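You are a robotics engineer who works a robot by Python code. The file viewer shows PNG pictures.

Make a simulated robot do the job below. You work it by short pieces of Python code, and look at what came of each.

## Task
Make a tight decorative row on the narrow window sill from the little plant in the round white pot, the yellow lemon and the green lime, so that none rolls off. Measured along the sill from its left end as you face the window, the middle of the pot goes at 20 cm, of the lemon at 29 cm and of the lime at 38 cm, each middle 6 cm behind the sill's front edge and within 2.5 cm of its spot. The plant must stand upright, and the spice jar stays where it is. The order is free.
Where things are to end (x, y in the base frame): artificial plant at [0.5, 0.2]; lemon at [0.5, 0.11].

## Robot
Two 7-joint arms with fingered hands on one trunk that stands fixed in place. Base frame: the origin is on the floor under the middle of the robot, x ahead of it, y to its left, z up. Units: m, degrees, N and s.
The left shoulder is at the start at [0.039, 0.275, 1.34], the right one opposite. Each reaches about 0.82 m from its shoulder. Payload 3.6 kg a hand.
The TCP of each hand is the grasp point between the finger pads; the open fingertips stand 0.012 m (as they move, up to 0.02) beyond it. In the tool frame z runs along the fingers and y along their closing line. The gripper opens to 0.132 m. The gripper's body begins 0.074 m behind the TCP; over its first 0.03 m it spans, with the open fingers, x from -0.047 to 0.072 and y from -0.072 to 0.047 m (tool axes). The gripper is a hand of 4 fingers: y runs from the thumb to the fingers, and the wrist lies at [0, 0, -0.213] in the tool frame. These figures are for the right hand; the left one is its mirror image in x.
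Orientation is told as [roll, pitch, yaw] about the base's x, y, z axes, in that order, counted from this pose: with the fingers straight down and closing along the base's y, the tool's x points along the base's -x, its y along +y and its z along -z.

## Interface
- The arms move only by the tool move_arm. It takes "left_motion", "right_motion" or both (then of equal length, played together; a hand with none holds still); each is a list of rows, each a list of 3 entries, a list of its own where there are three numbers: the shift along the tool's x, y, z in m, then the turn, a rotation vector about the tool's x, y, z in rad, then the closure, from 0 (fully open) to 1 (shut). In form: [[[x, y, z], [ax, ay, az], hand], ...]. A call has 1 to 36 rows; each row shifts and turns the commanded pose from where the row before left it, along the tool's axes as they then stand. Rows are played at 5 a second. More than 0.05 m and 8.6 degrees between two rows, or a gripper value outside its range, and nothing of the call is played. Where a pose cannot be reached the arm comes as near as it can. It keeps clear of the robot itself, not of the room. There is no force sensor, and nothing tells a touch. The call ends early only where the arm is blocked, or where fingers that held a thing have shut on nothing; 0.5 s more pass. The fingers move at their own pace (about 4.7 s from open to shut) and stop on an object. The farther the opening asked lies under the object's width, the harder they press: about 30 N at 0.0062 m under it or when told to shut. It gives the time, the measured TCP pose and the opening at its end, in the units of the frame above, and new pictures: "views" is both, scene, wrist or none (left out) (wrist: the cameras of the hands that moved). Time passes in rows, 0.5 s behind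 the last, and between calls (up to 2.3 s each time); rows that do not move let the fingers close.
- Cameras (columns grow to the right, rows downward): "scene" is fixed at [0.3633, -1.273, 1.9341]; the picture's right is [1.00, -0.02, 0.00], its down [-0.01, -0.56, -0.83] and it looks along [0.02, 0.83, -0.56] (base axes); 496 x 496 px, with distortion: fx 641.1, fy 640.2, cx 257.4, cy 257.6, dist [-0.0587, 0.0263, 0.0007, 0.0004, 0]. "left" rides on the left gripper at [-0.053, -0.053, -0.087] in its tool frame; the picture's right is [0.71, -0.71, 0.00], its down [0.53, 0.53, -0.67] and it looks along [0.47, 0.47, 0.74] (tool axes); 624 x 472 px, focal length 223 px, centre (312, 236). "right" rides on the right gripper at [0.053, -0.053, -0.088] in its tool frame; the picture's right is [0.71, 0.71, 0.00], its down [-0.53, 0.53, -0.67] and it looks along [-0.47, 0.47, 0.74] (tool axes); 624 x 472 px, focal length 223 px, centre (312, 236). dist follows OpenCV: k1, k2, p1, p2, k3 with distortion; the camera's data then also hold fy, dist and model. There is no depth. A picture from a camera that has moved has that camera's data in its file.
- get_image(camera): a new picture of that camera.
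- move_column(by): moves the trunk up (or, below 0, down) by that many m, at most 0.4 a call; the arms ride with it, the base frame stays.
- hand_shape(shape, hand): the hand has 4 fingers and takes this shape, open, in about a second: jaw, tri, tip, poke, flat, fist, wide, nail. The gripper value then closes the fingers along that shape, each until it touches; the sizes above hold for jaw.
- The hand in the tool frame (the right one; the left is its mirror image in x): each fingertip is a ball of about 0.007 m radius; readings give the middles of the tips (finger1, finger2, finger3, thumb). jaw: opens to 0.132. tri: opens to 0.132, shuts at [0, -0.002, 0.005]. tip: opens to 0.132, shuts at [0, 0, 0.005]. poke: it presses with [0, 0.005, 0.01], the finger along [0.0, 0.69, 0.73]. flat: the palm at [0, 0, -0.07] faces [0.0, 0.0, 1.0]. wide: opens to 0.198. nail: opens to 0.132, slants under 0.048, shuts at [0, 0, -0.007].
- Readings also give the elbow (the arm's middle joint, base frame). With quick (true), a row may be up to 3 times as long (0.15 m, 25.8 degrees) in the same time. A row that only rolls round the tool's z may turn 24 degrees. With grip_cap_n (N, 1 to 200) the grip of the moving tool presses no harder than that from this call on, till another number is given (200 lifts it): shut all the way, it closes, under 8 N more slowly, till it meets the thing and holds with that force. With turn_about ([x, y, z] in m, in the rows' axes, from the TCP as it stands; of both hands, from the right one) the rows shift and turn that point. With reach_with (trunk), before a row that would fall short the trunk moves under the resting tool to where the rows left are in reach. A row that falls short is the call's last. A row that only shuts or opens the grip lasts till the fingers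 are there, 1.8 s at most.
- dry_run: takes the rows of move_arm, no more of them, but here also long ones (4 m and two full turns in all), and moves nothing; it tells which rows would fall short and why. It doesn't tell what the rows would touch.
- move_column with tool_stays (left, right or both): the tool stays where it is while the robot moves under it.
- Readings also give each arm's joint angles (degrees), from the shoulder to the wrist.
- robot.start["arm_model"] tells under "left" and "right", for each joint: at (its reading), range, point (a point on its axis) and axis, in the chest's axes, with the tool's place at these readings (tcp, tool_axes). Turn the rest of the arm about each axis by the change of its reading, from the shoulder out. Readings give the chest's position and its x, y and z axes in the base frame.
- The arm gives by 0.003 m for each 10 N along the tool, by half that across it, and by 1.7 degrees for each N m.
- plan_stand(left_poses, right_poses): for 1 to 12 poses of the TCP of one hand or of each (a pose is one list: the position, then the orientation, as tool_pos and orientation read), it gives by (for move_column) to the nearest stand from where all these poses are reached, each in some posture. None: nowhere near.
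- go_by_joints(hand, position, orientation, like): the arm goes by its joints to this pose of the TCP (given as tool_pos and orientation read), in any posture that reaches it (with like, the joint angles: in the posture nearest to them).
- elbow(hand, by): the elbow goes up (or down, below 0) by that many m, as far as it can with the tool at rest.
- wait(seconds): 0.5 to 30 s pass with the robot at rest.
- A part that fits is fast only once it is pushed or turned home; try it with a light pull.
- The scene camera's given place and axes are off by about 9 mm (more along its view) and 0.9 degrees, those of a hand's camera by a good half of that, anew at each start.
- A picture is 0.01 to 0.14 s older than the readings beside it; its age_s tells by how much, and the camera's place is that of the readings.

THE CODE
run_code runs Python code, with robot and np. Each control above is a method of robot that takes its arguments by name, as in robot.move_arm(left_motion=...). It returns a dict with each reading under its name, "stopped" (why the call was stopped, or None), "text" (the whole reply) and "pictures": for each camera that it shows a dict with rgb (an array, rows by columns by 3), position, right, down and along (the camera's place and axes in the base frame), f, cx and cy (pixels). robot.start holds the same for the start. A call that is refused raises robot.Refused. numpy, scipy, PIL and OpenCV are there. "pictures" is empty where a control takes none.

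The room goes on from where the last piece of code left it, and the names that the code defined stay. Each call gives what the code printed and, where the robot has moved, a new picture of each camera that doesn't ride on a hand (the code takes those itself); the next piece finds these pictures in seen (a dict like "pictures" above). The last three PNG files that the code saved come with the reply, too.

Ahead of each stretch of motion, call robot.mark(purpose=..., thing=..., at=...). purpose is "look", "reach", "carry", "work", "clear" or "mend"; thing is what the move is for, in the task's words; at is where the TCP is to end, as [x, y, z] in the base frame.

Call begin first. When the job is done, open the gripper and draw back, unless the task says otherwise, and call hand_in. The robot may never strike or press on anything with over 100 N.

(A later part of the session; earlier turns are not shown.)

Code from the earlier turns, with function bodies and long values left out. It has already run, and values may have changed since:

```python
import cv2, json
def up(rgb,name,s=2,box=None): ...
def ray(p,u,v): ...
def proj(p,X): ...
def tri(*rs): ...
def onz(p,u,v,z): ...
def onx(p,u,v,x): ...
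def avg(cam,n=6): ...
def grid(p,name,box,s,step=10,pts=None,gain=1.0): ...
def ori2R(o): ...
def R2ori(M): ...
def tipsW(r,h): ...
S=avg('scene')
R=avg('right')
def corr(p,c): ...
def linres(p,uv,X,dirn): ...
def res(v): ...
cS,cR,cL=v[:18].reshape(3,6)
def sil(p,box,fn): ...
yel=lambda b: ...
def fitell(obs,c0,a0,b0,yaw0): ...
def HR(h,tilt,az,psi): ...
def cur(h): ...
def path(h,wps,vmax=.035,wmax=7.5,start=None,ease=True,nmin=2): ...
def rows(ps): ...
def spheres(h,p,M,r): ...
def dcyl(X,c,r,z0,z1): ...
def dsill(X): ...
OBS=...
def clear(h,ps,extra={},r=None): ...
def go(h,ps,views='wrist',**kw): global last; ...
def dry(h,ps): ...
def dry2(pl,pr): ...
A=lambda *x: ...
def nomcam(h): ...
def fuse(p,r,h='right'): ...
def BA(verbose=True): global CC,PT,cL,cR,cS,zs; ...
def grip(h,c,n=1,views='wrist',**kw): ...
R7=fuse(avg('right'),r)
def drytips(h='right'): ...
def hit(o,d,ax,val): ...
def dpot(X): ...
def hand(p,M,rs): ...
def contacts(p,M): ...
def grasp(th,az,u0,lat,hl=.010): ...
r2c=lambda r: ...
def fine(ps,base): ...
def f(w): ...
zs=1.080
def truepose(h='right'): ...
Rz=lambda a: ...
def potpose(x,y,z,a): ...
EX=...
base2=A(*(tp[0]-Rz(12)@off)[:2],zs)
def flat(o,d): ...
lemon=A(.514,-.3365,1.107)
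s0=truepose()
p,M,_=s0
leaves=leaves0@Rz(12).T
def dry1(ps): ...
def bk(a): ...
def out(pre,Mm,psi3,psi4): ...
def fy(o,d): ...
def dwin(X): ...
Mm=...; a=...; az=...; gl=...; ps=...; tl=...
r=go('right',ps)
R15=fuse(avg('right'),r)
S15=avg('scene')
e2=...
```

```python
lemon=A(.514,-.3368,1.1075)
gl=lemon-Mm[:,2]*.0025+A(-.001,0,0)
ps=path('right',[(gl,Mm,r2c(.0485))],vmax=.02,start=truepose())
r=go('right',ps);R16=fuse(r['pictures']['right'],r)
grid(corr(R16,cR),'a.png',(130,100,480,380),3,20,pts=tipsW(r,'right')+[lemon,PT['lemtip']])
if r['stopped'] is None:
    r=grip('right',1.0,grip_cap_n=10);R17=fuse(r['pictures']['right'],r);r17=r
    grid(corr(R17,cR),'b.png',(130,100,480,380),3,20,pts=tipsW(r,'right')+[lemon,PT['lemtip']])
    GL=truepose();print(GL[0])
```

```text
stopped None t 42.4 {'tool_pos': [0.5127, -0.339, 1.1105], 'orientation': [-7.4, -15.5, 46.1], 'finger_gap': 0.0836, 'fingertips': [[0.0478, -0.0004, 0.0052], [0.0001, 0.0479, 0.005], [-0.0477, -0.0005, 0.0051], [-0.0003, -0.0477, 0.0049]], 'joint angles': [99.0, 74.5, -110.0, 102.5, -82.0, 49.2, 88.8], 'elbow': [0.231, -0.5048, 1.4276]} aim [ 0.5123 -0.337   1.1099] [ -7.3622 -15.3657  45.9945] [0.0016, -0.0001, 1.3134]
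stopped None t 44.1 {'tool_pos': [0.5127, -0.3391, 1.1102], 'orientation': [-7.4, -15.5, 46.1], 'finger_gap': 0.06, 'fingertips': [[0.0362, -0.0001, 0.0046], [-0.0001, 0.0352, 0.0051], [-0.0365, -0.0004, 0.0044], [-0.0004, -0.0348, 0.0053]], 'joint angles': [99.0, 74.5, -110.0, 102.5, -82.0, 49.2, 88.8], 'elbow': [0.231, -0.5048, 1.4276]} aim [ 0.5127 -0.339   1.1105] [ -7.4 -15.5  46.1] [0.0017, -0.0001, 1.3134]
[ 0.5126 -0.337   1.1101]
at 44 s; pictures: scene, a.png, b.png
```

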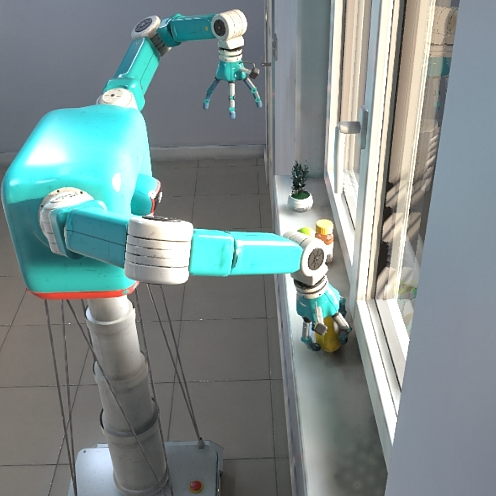

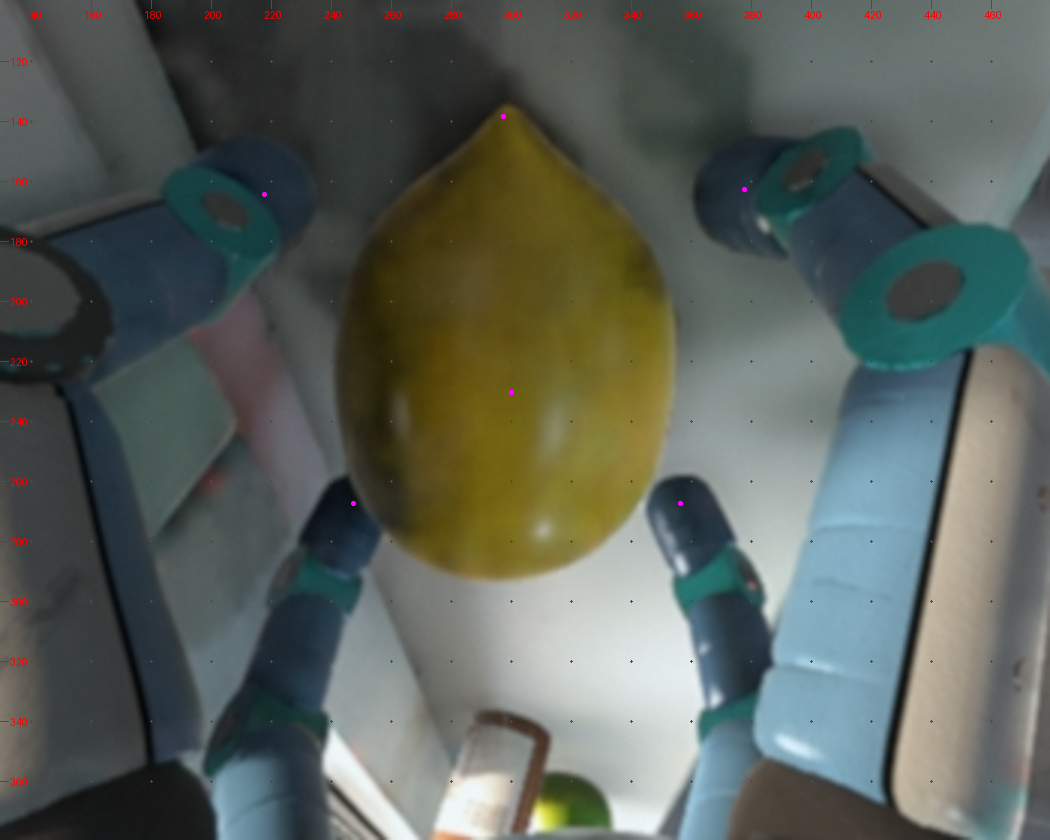

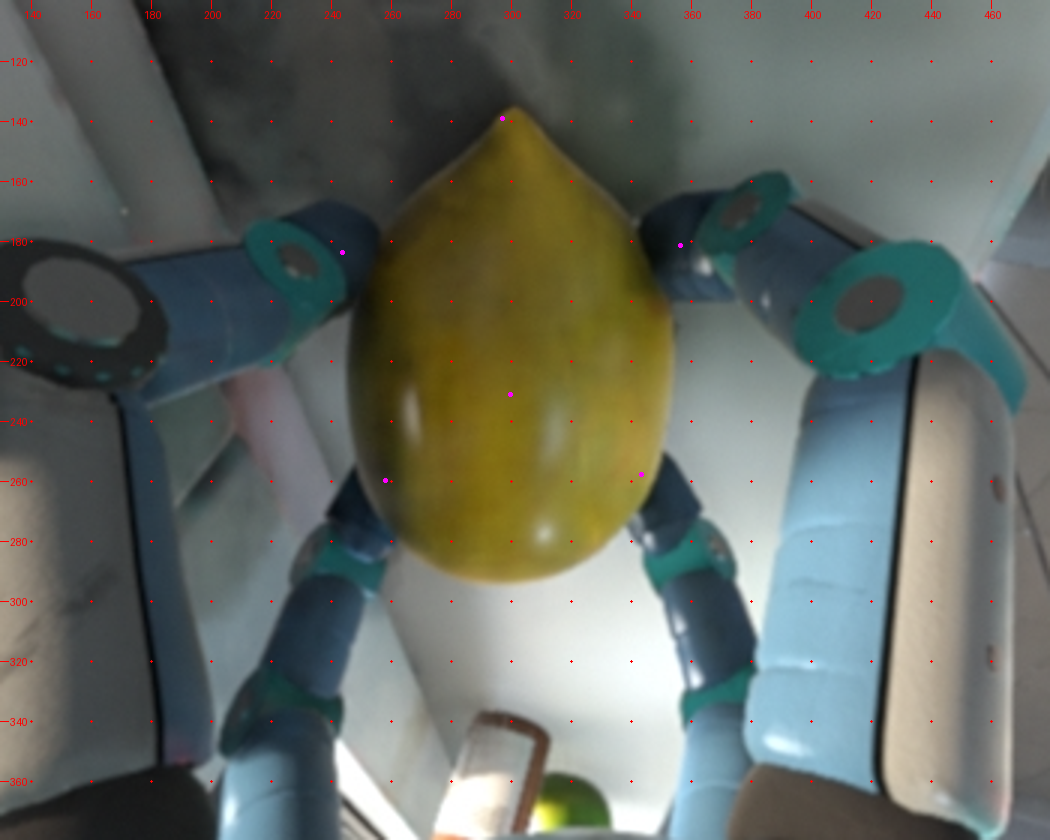

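```python
Mh=GL[1];Md=Rz(6)@Mh
ps=path('right',[(A(.498,-.335,1.16),Mh,1),(A(.475,-.22,1.21),Rz(2)@Mh,1),(A(.47,-.05,1.228),Rz(5)@Mh,1),(A(.488,.078,1.205),Md,1),(A(.500,.107,1.155),Md,1),(A(.5015,.110,1.12),Md,1)],vmax=.03,start=GL)
EX={'lime':lambda X:np.linalg.norm(X-A(.502,.021,1.103),axis=1)-.026,'pot':lambda X:dpot(X-base2),'leaves':lambda X:np.linalg.norm(X[:,None]-(base2+leaves)[None],axis=2).min(1)}
c=clear('right',ps,EX,r=.036);print(len(ps),c)
ell=np.array([[.028*np.sin(b)*np.cos(a),.043*np.cos(b),.028*np.sin(b)*np.sin(a)-.002] for a in np.arange(0,6.28,.5) for b in np.arange(0,3.15,.314)])@Mh
c2={k:round(float(min(o(p+ell@M.T).min() for p,M,_ in ps)),3) for k,o in {**OBS,**EX}.items()};print(c2)
if dry1(ps) and min(c[k] for k in('jar','lime','pot','leaves'))>.008 and min(c2[k] for k in('jar','lime','pot','leaves'))>.01:
    robot.mark(purpose='carry',thing='yellow lemon',at=[.5015,.110,1.110])
    r=go('right',ps);R18=fuse(r['pictures']['right'],r)
    grid(corr(R18,cR),'a.png',(0,0,624,472),2,40)
    print(truepose()[0])
```

```text
24 {'jar': 0.037, 'window': 0.01, 'sill': 0.009, 'handle': 0.024, 'lime': 0.029, 'pot': 0.029, 'leaves': 0.017}
{'jar': 0.033, 'window': 0.022, 'sill': 0.001, 'handle': 0.111, 'lime': 0.023, 'pot': 0.016, 'leaves': 0.016}
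    every row is in reach
stopped None t 49.1 {'tool_pos': [0.5032, 0.1121, 1.1168], 'orientation': [-7.4, -15.3, 51.8], 'finger_gap': 0.0596, 'fingertips': [[0.0362, -0.0001, 0.0046], [-0.0001, 0.0352, 0.0051], [-0.0365, -0.0004, 0.0044], [-0.0004, -0.0348, 0.0053]], 'joint angles': [109.4, 6.7, -100.5, 62.8, -74.7, 58.9, 114.9], 'elbow': [0.3267, -0.164, 1.4063]} aim [0.5015 0.11   1.12  ] [ -7.4 -15.5  52.1] [0.0019, 0.0, 1.3128]
[0.5024 0.1112 1.1177]
at 49 s; pictures: scene, a.png
```

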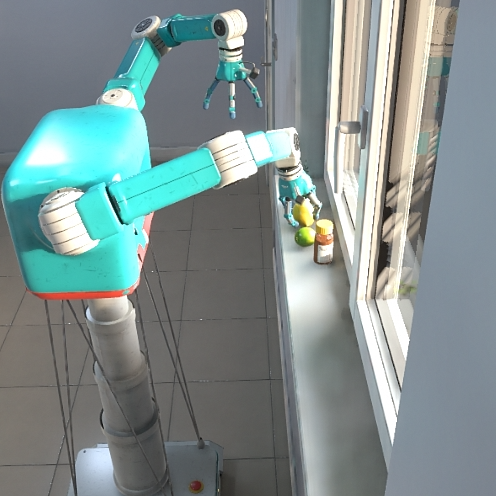

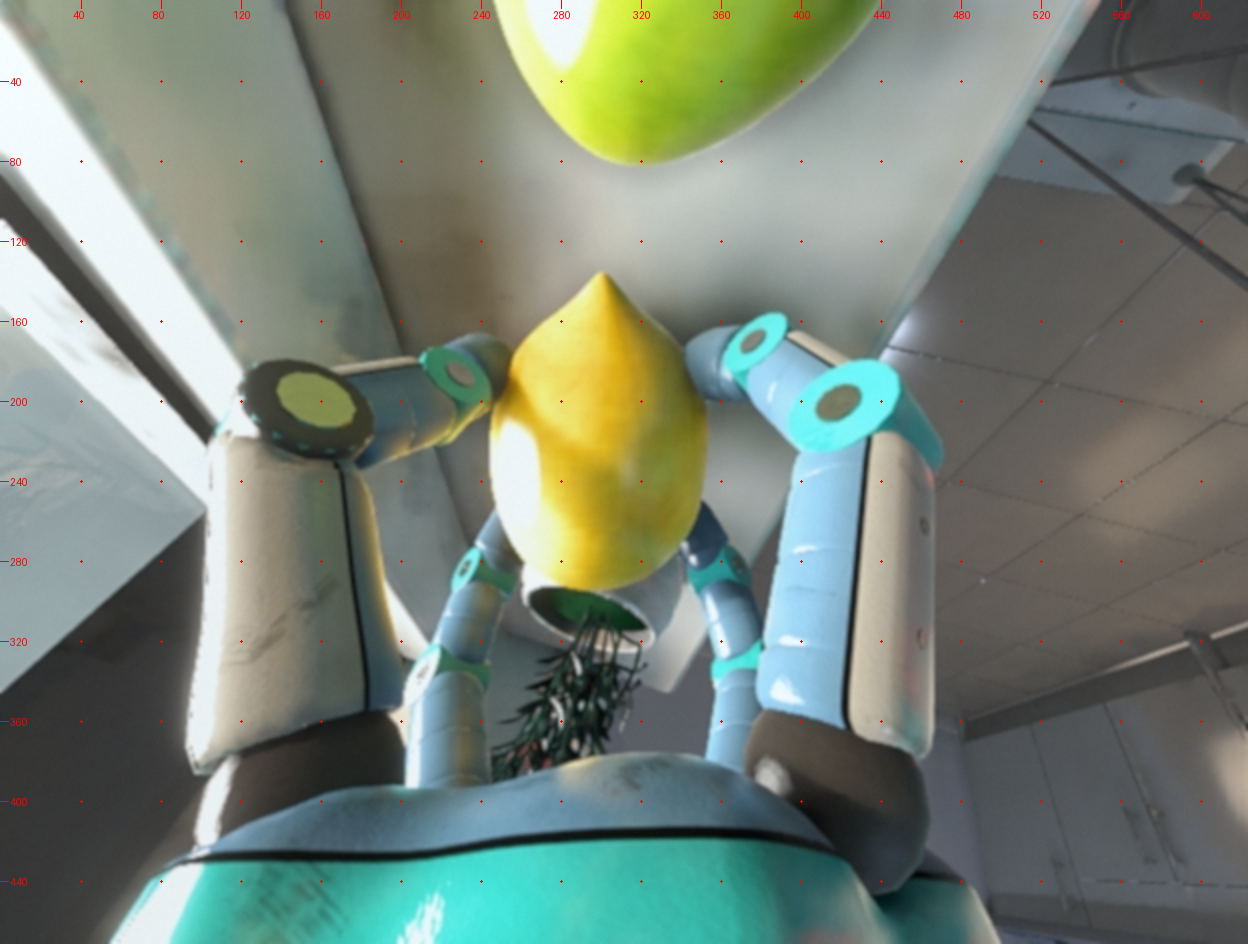

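```python
p,M=cur('right')
ps=[(p,M,1)]+[(p+A(0,-.001*k,dz),M,1) for k,dz in((.6,-.004),(1,-.0065),(1,-.008))]
r=go('right',ps);R19=r['pictures']['right'];print(truepose()[0])
grid(corr(R19,cR),'a.png',(130,60,480,380),3,20)
robot.mark(purpose='clear',thing='yellow lemon',at=[.36,-.3,1.33])
p,M=cur('right')
r=go('right',[(p,M,1)]+[(p,M,r2c(q)) for q in (.037,.039,.0415,.044,.0465)]);R20=r['pictures']['right']
grid(corr(R20,cR),'b.png',(130,60,480,380),3,20)
```

```text
stopped None t 50.2 {'tool_pos': [0.503, 0.1099, 1.1098], 'orientation': [-7.5, -15.4, 51.8], 'finger_gap': 0.0596, 'fingertips': [[0.0362, -0.0001, 0.0046], [-0.0001, 0.0352, 0.0051], [-0.0365, -0.0004, 0.0044], [-0.0004, -0.0348, 0.0053]], 'joint angles': [108.9, 6.8, -101.1, 63.5, -75.3, 58.0, 115.6], 'elbow': [0.326, -0.1682, 1.4042]} aim [0.5032 0.1111 1.1088] [ -7.4 -15.3  51.8] [0.0019, -0.0001, 1.3128]
[0.5022 0.1098 1.11  ]
stopped None t 51.9 {'tool_pos': [0.5026, 0.11, 1.1099], 'orientation': [-7.5, -15.4, 51.8], 'finger_gap': 0.0768, 'fingertips': [[0.0447, 0.0002, 0.0045], [-0.0004, 0.0458, 0.0056], [-0.0467, 0.0001, 0.005], [-0.0007, -0.045, 0.0045]], 'joint angles': [108.9, 6.8, -101.1, 63.5, -75.3, 58.0, 115.6], 'elbow': [0.326, -0.1682, 1.4042]} aim [0.503  0.1099 1.1098] [ -7.5 -15.4  51.8] [0.0017, 0.0, 1.3128]
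at 52 s; pictures: scene, a.png, b.png
```

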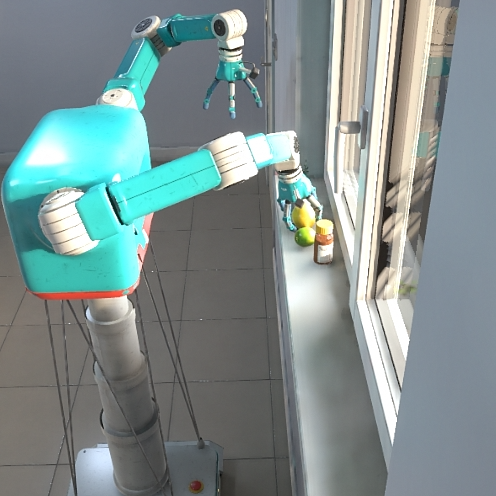

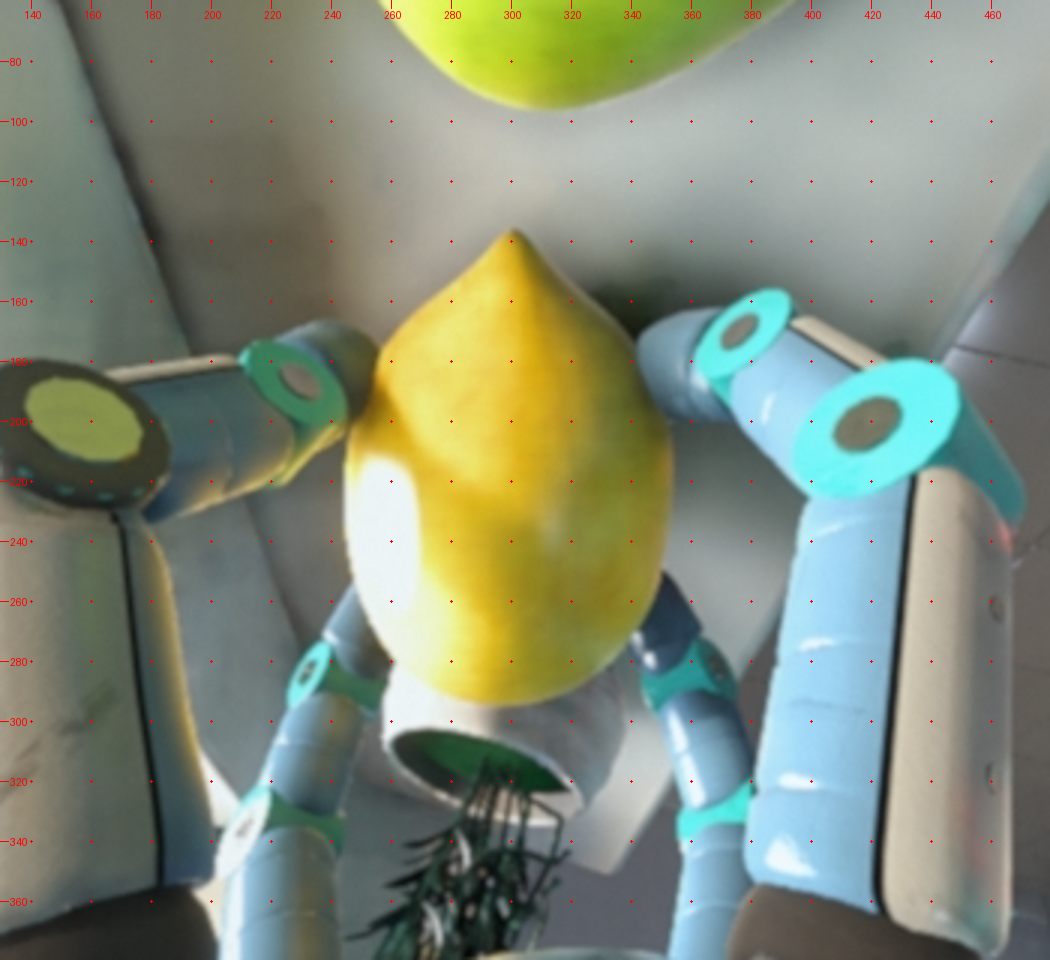

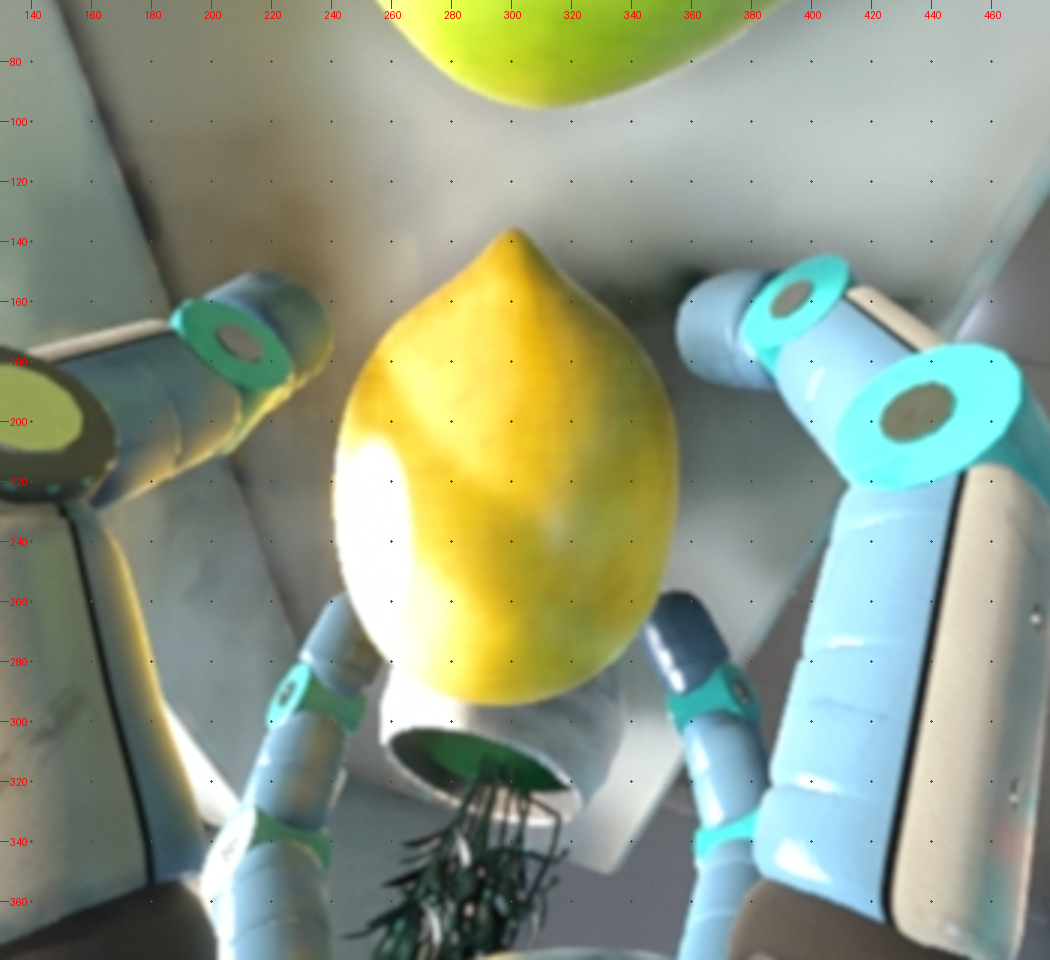

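```python
s0=truepose();p,M,_=s0
end=A(.35,-.13,1.28)
ps=path('right',[(p-M[:,2]*.055,M,r2c(.05)),(A(.445,.04,1.24),HR('right',14,210,262),.15),(end,HR('right',8,210,235),0)],vmax=.03,start=s0)
EX['lemon']=lambda X:(np.linalg.norm((X-A(.503,.11,1.107))/A(.028,.042,.028),axis=1)-1)*.028
c=clear('right',ps,EX);print(len(ps),c)
if dry1(ps) and min(c.values())>.002:
    robot.mark(purpose='clear',thing='yellow lemon',at=end.tolist())
    r=go('right',ps);r21=r
    R21=fuse(avg('right'),r);S21=avg('scene')
    tg=[A(.5,.2,1.102),A(.5,.11,1.107),A(.5,.02,1.103),PT['cap']]
    grid(corr(R21,cR),'a.png',(180,100,440,320),5,20,pts=tg)
    grid(corr(S21,cS),'b.png',(265,150,355,275),9,10,pts=tg)
```

```text
16 {'jar': 0.038, 'window': 0.025, 'sill': 0.006, 'handle': 0.127, 'lime': 0.024, 'pot': 0.023, 'leaves': 0.015, 'lemon': 0.003}
    every row is in reach
stopped None t 55.4 {'tool_pos': [0.3502, -0.1292, 1.2811], 'orientation': [2.6, -7.4, 10.0], 'finger_gap': 0.1304, 'fingertips': [[0.0731, -0.0004, 0.0051], [-0.0001, 0.0729, 0.0049], [-0.0727, 0.0007, 0.0051], [-0.0006, -0.073, 0.0055]], 'joint angles': [130.3, 60.3, -99.8, 120.4, -57.2, 69.2, 156.3], 'elbow': [0.2285, -0.4084, 1.5519]} aim [ 0.35 -0.13  1.28] [ 2.752  -7.5147  9.8192] [0.0016, 0.0001, 1.3127]
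at 55 s; pictures: scene, a.png, b.png
```

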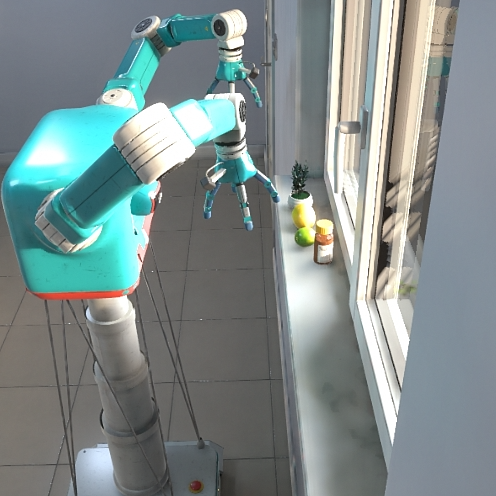

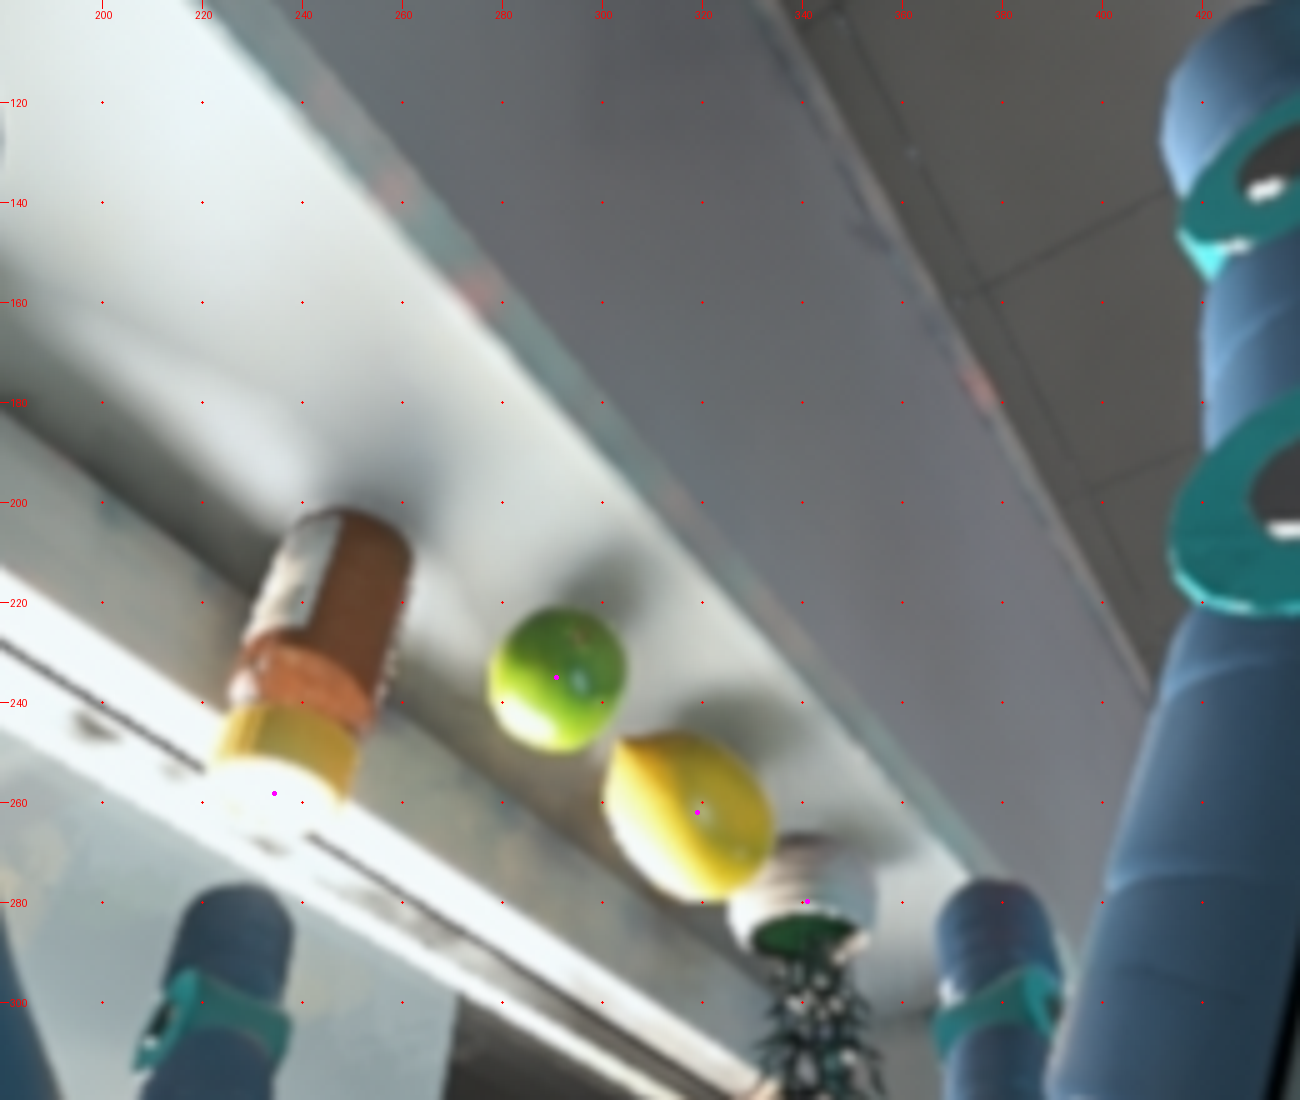

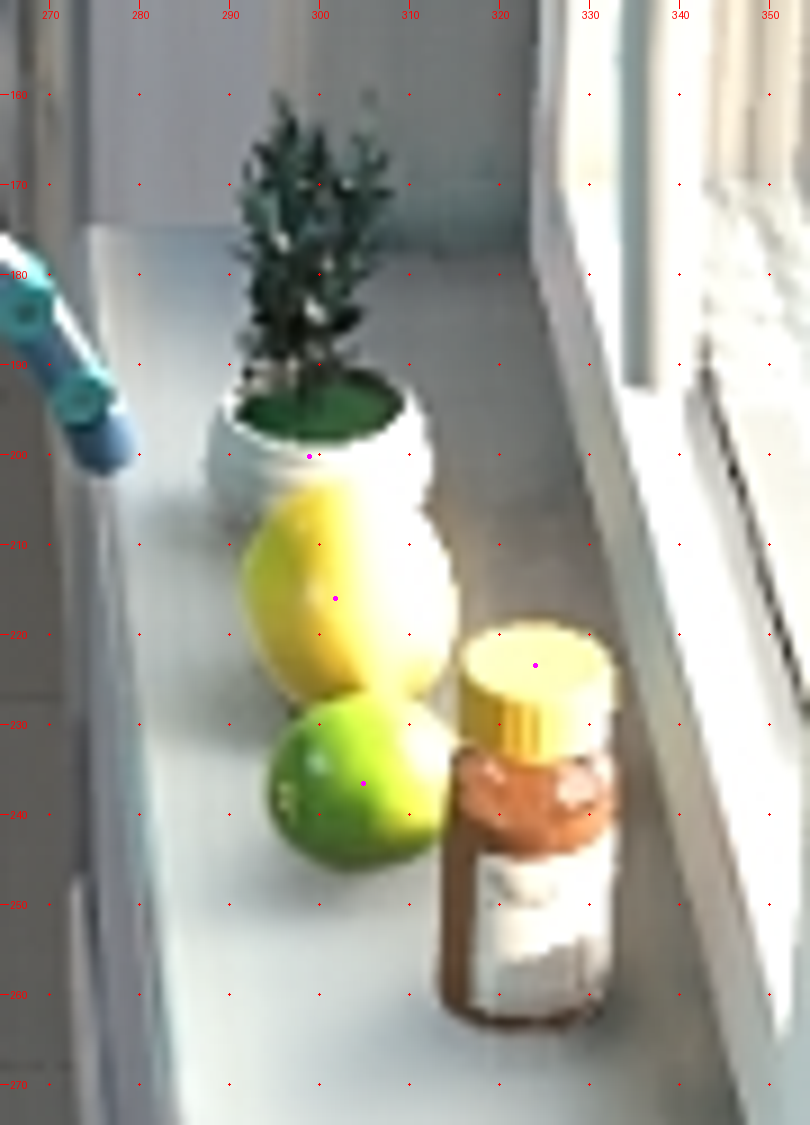

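```python
Sx,Rx=corr(S21,cS),corr(R21,cR)
for n,a,b in[('pot',(300,200.3),(340,280.5)),('lemon',(303.3,215.8),(317.5,262.7)),('lime',(305.5,236.2),(291,235.5)),('jar cap',(324.1,223.3),(234.5,258.5))]:
    X,e=tri(ray(Sx,*a),ray(Rx,*b));print(n,X,'from left end %.1f cm, behind edge %.1f cm'%((.397-X[1])*100,(X[0]-.4435)*100),np.round(e,4))
robot.wait(seconds=2)
R22=avg('right')
g=lambda p,b:cv2.cvtColor(p['rgb'][b[1]:b[3],b[0]:b[2]],cv2.COLOR_RGB2GRAY).astype(np.float32)
for n,b in[('lemon',(298,242,338,282)),('lime',(273,217,309,253))]: print(n,'shift px',cv2.phaseCorrelate(g(R21,b),g(R22,b))[0],np.abs(g(R21,b)-g(R22,b)).mean())
```

```text
pot [0.5031 0.201  1.1018] from left end 19.6 cm, behind edge 6.0 cm [0.0006 0.0006]
lemon [0.5038 0.1107 1.107 ] from left end 28.6 cm, behind edge 6.0 cm [0.0001 0.0001]
lime [0.5015 0.0225 1.102 ] from left end 37.5 cm, behind edge 5.8 cm [0.0003 0.0003]
jar cap [ 0.5354 -0.0484  1.1813] from left end 44.5 cm, behind edge 9.2 cm [0.0001 0.0001]
lemon shift px (-0.15886032256063132, 0.20698241124083694) 2.471875
lime shift px (0.09878298810645347, 0.09131465732641786) 2.2114198
at 57 s; pictures: scene
```

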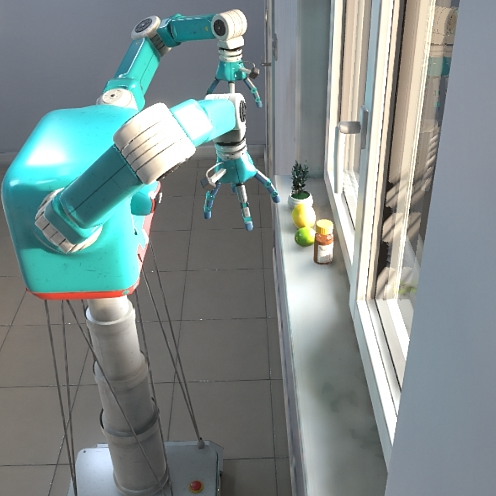

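Request:
hand_in()

```text
Handed in.
```

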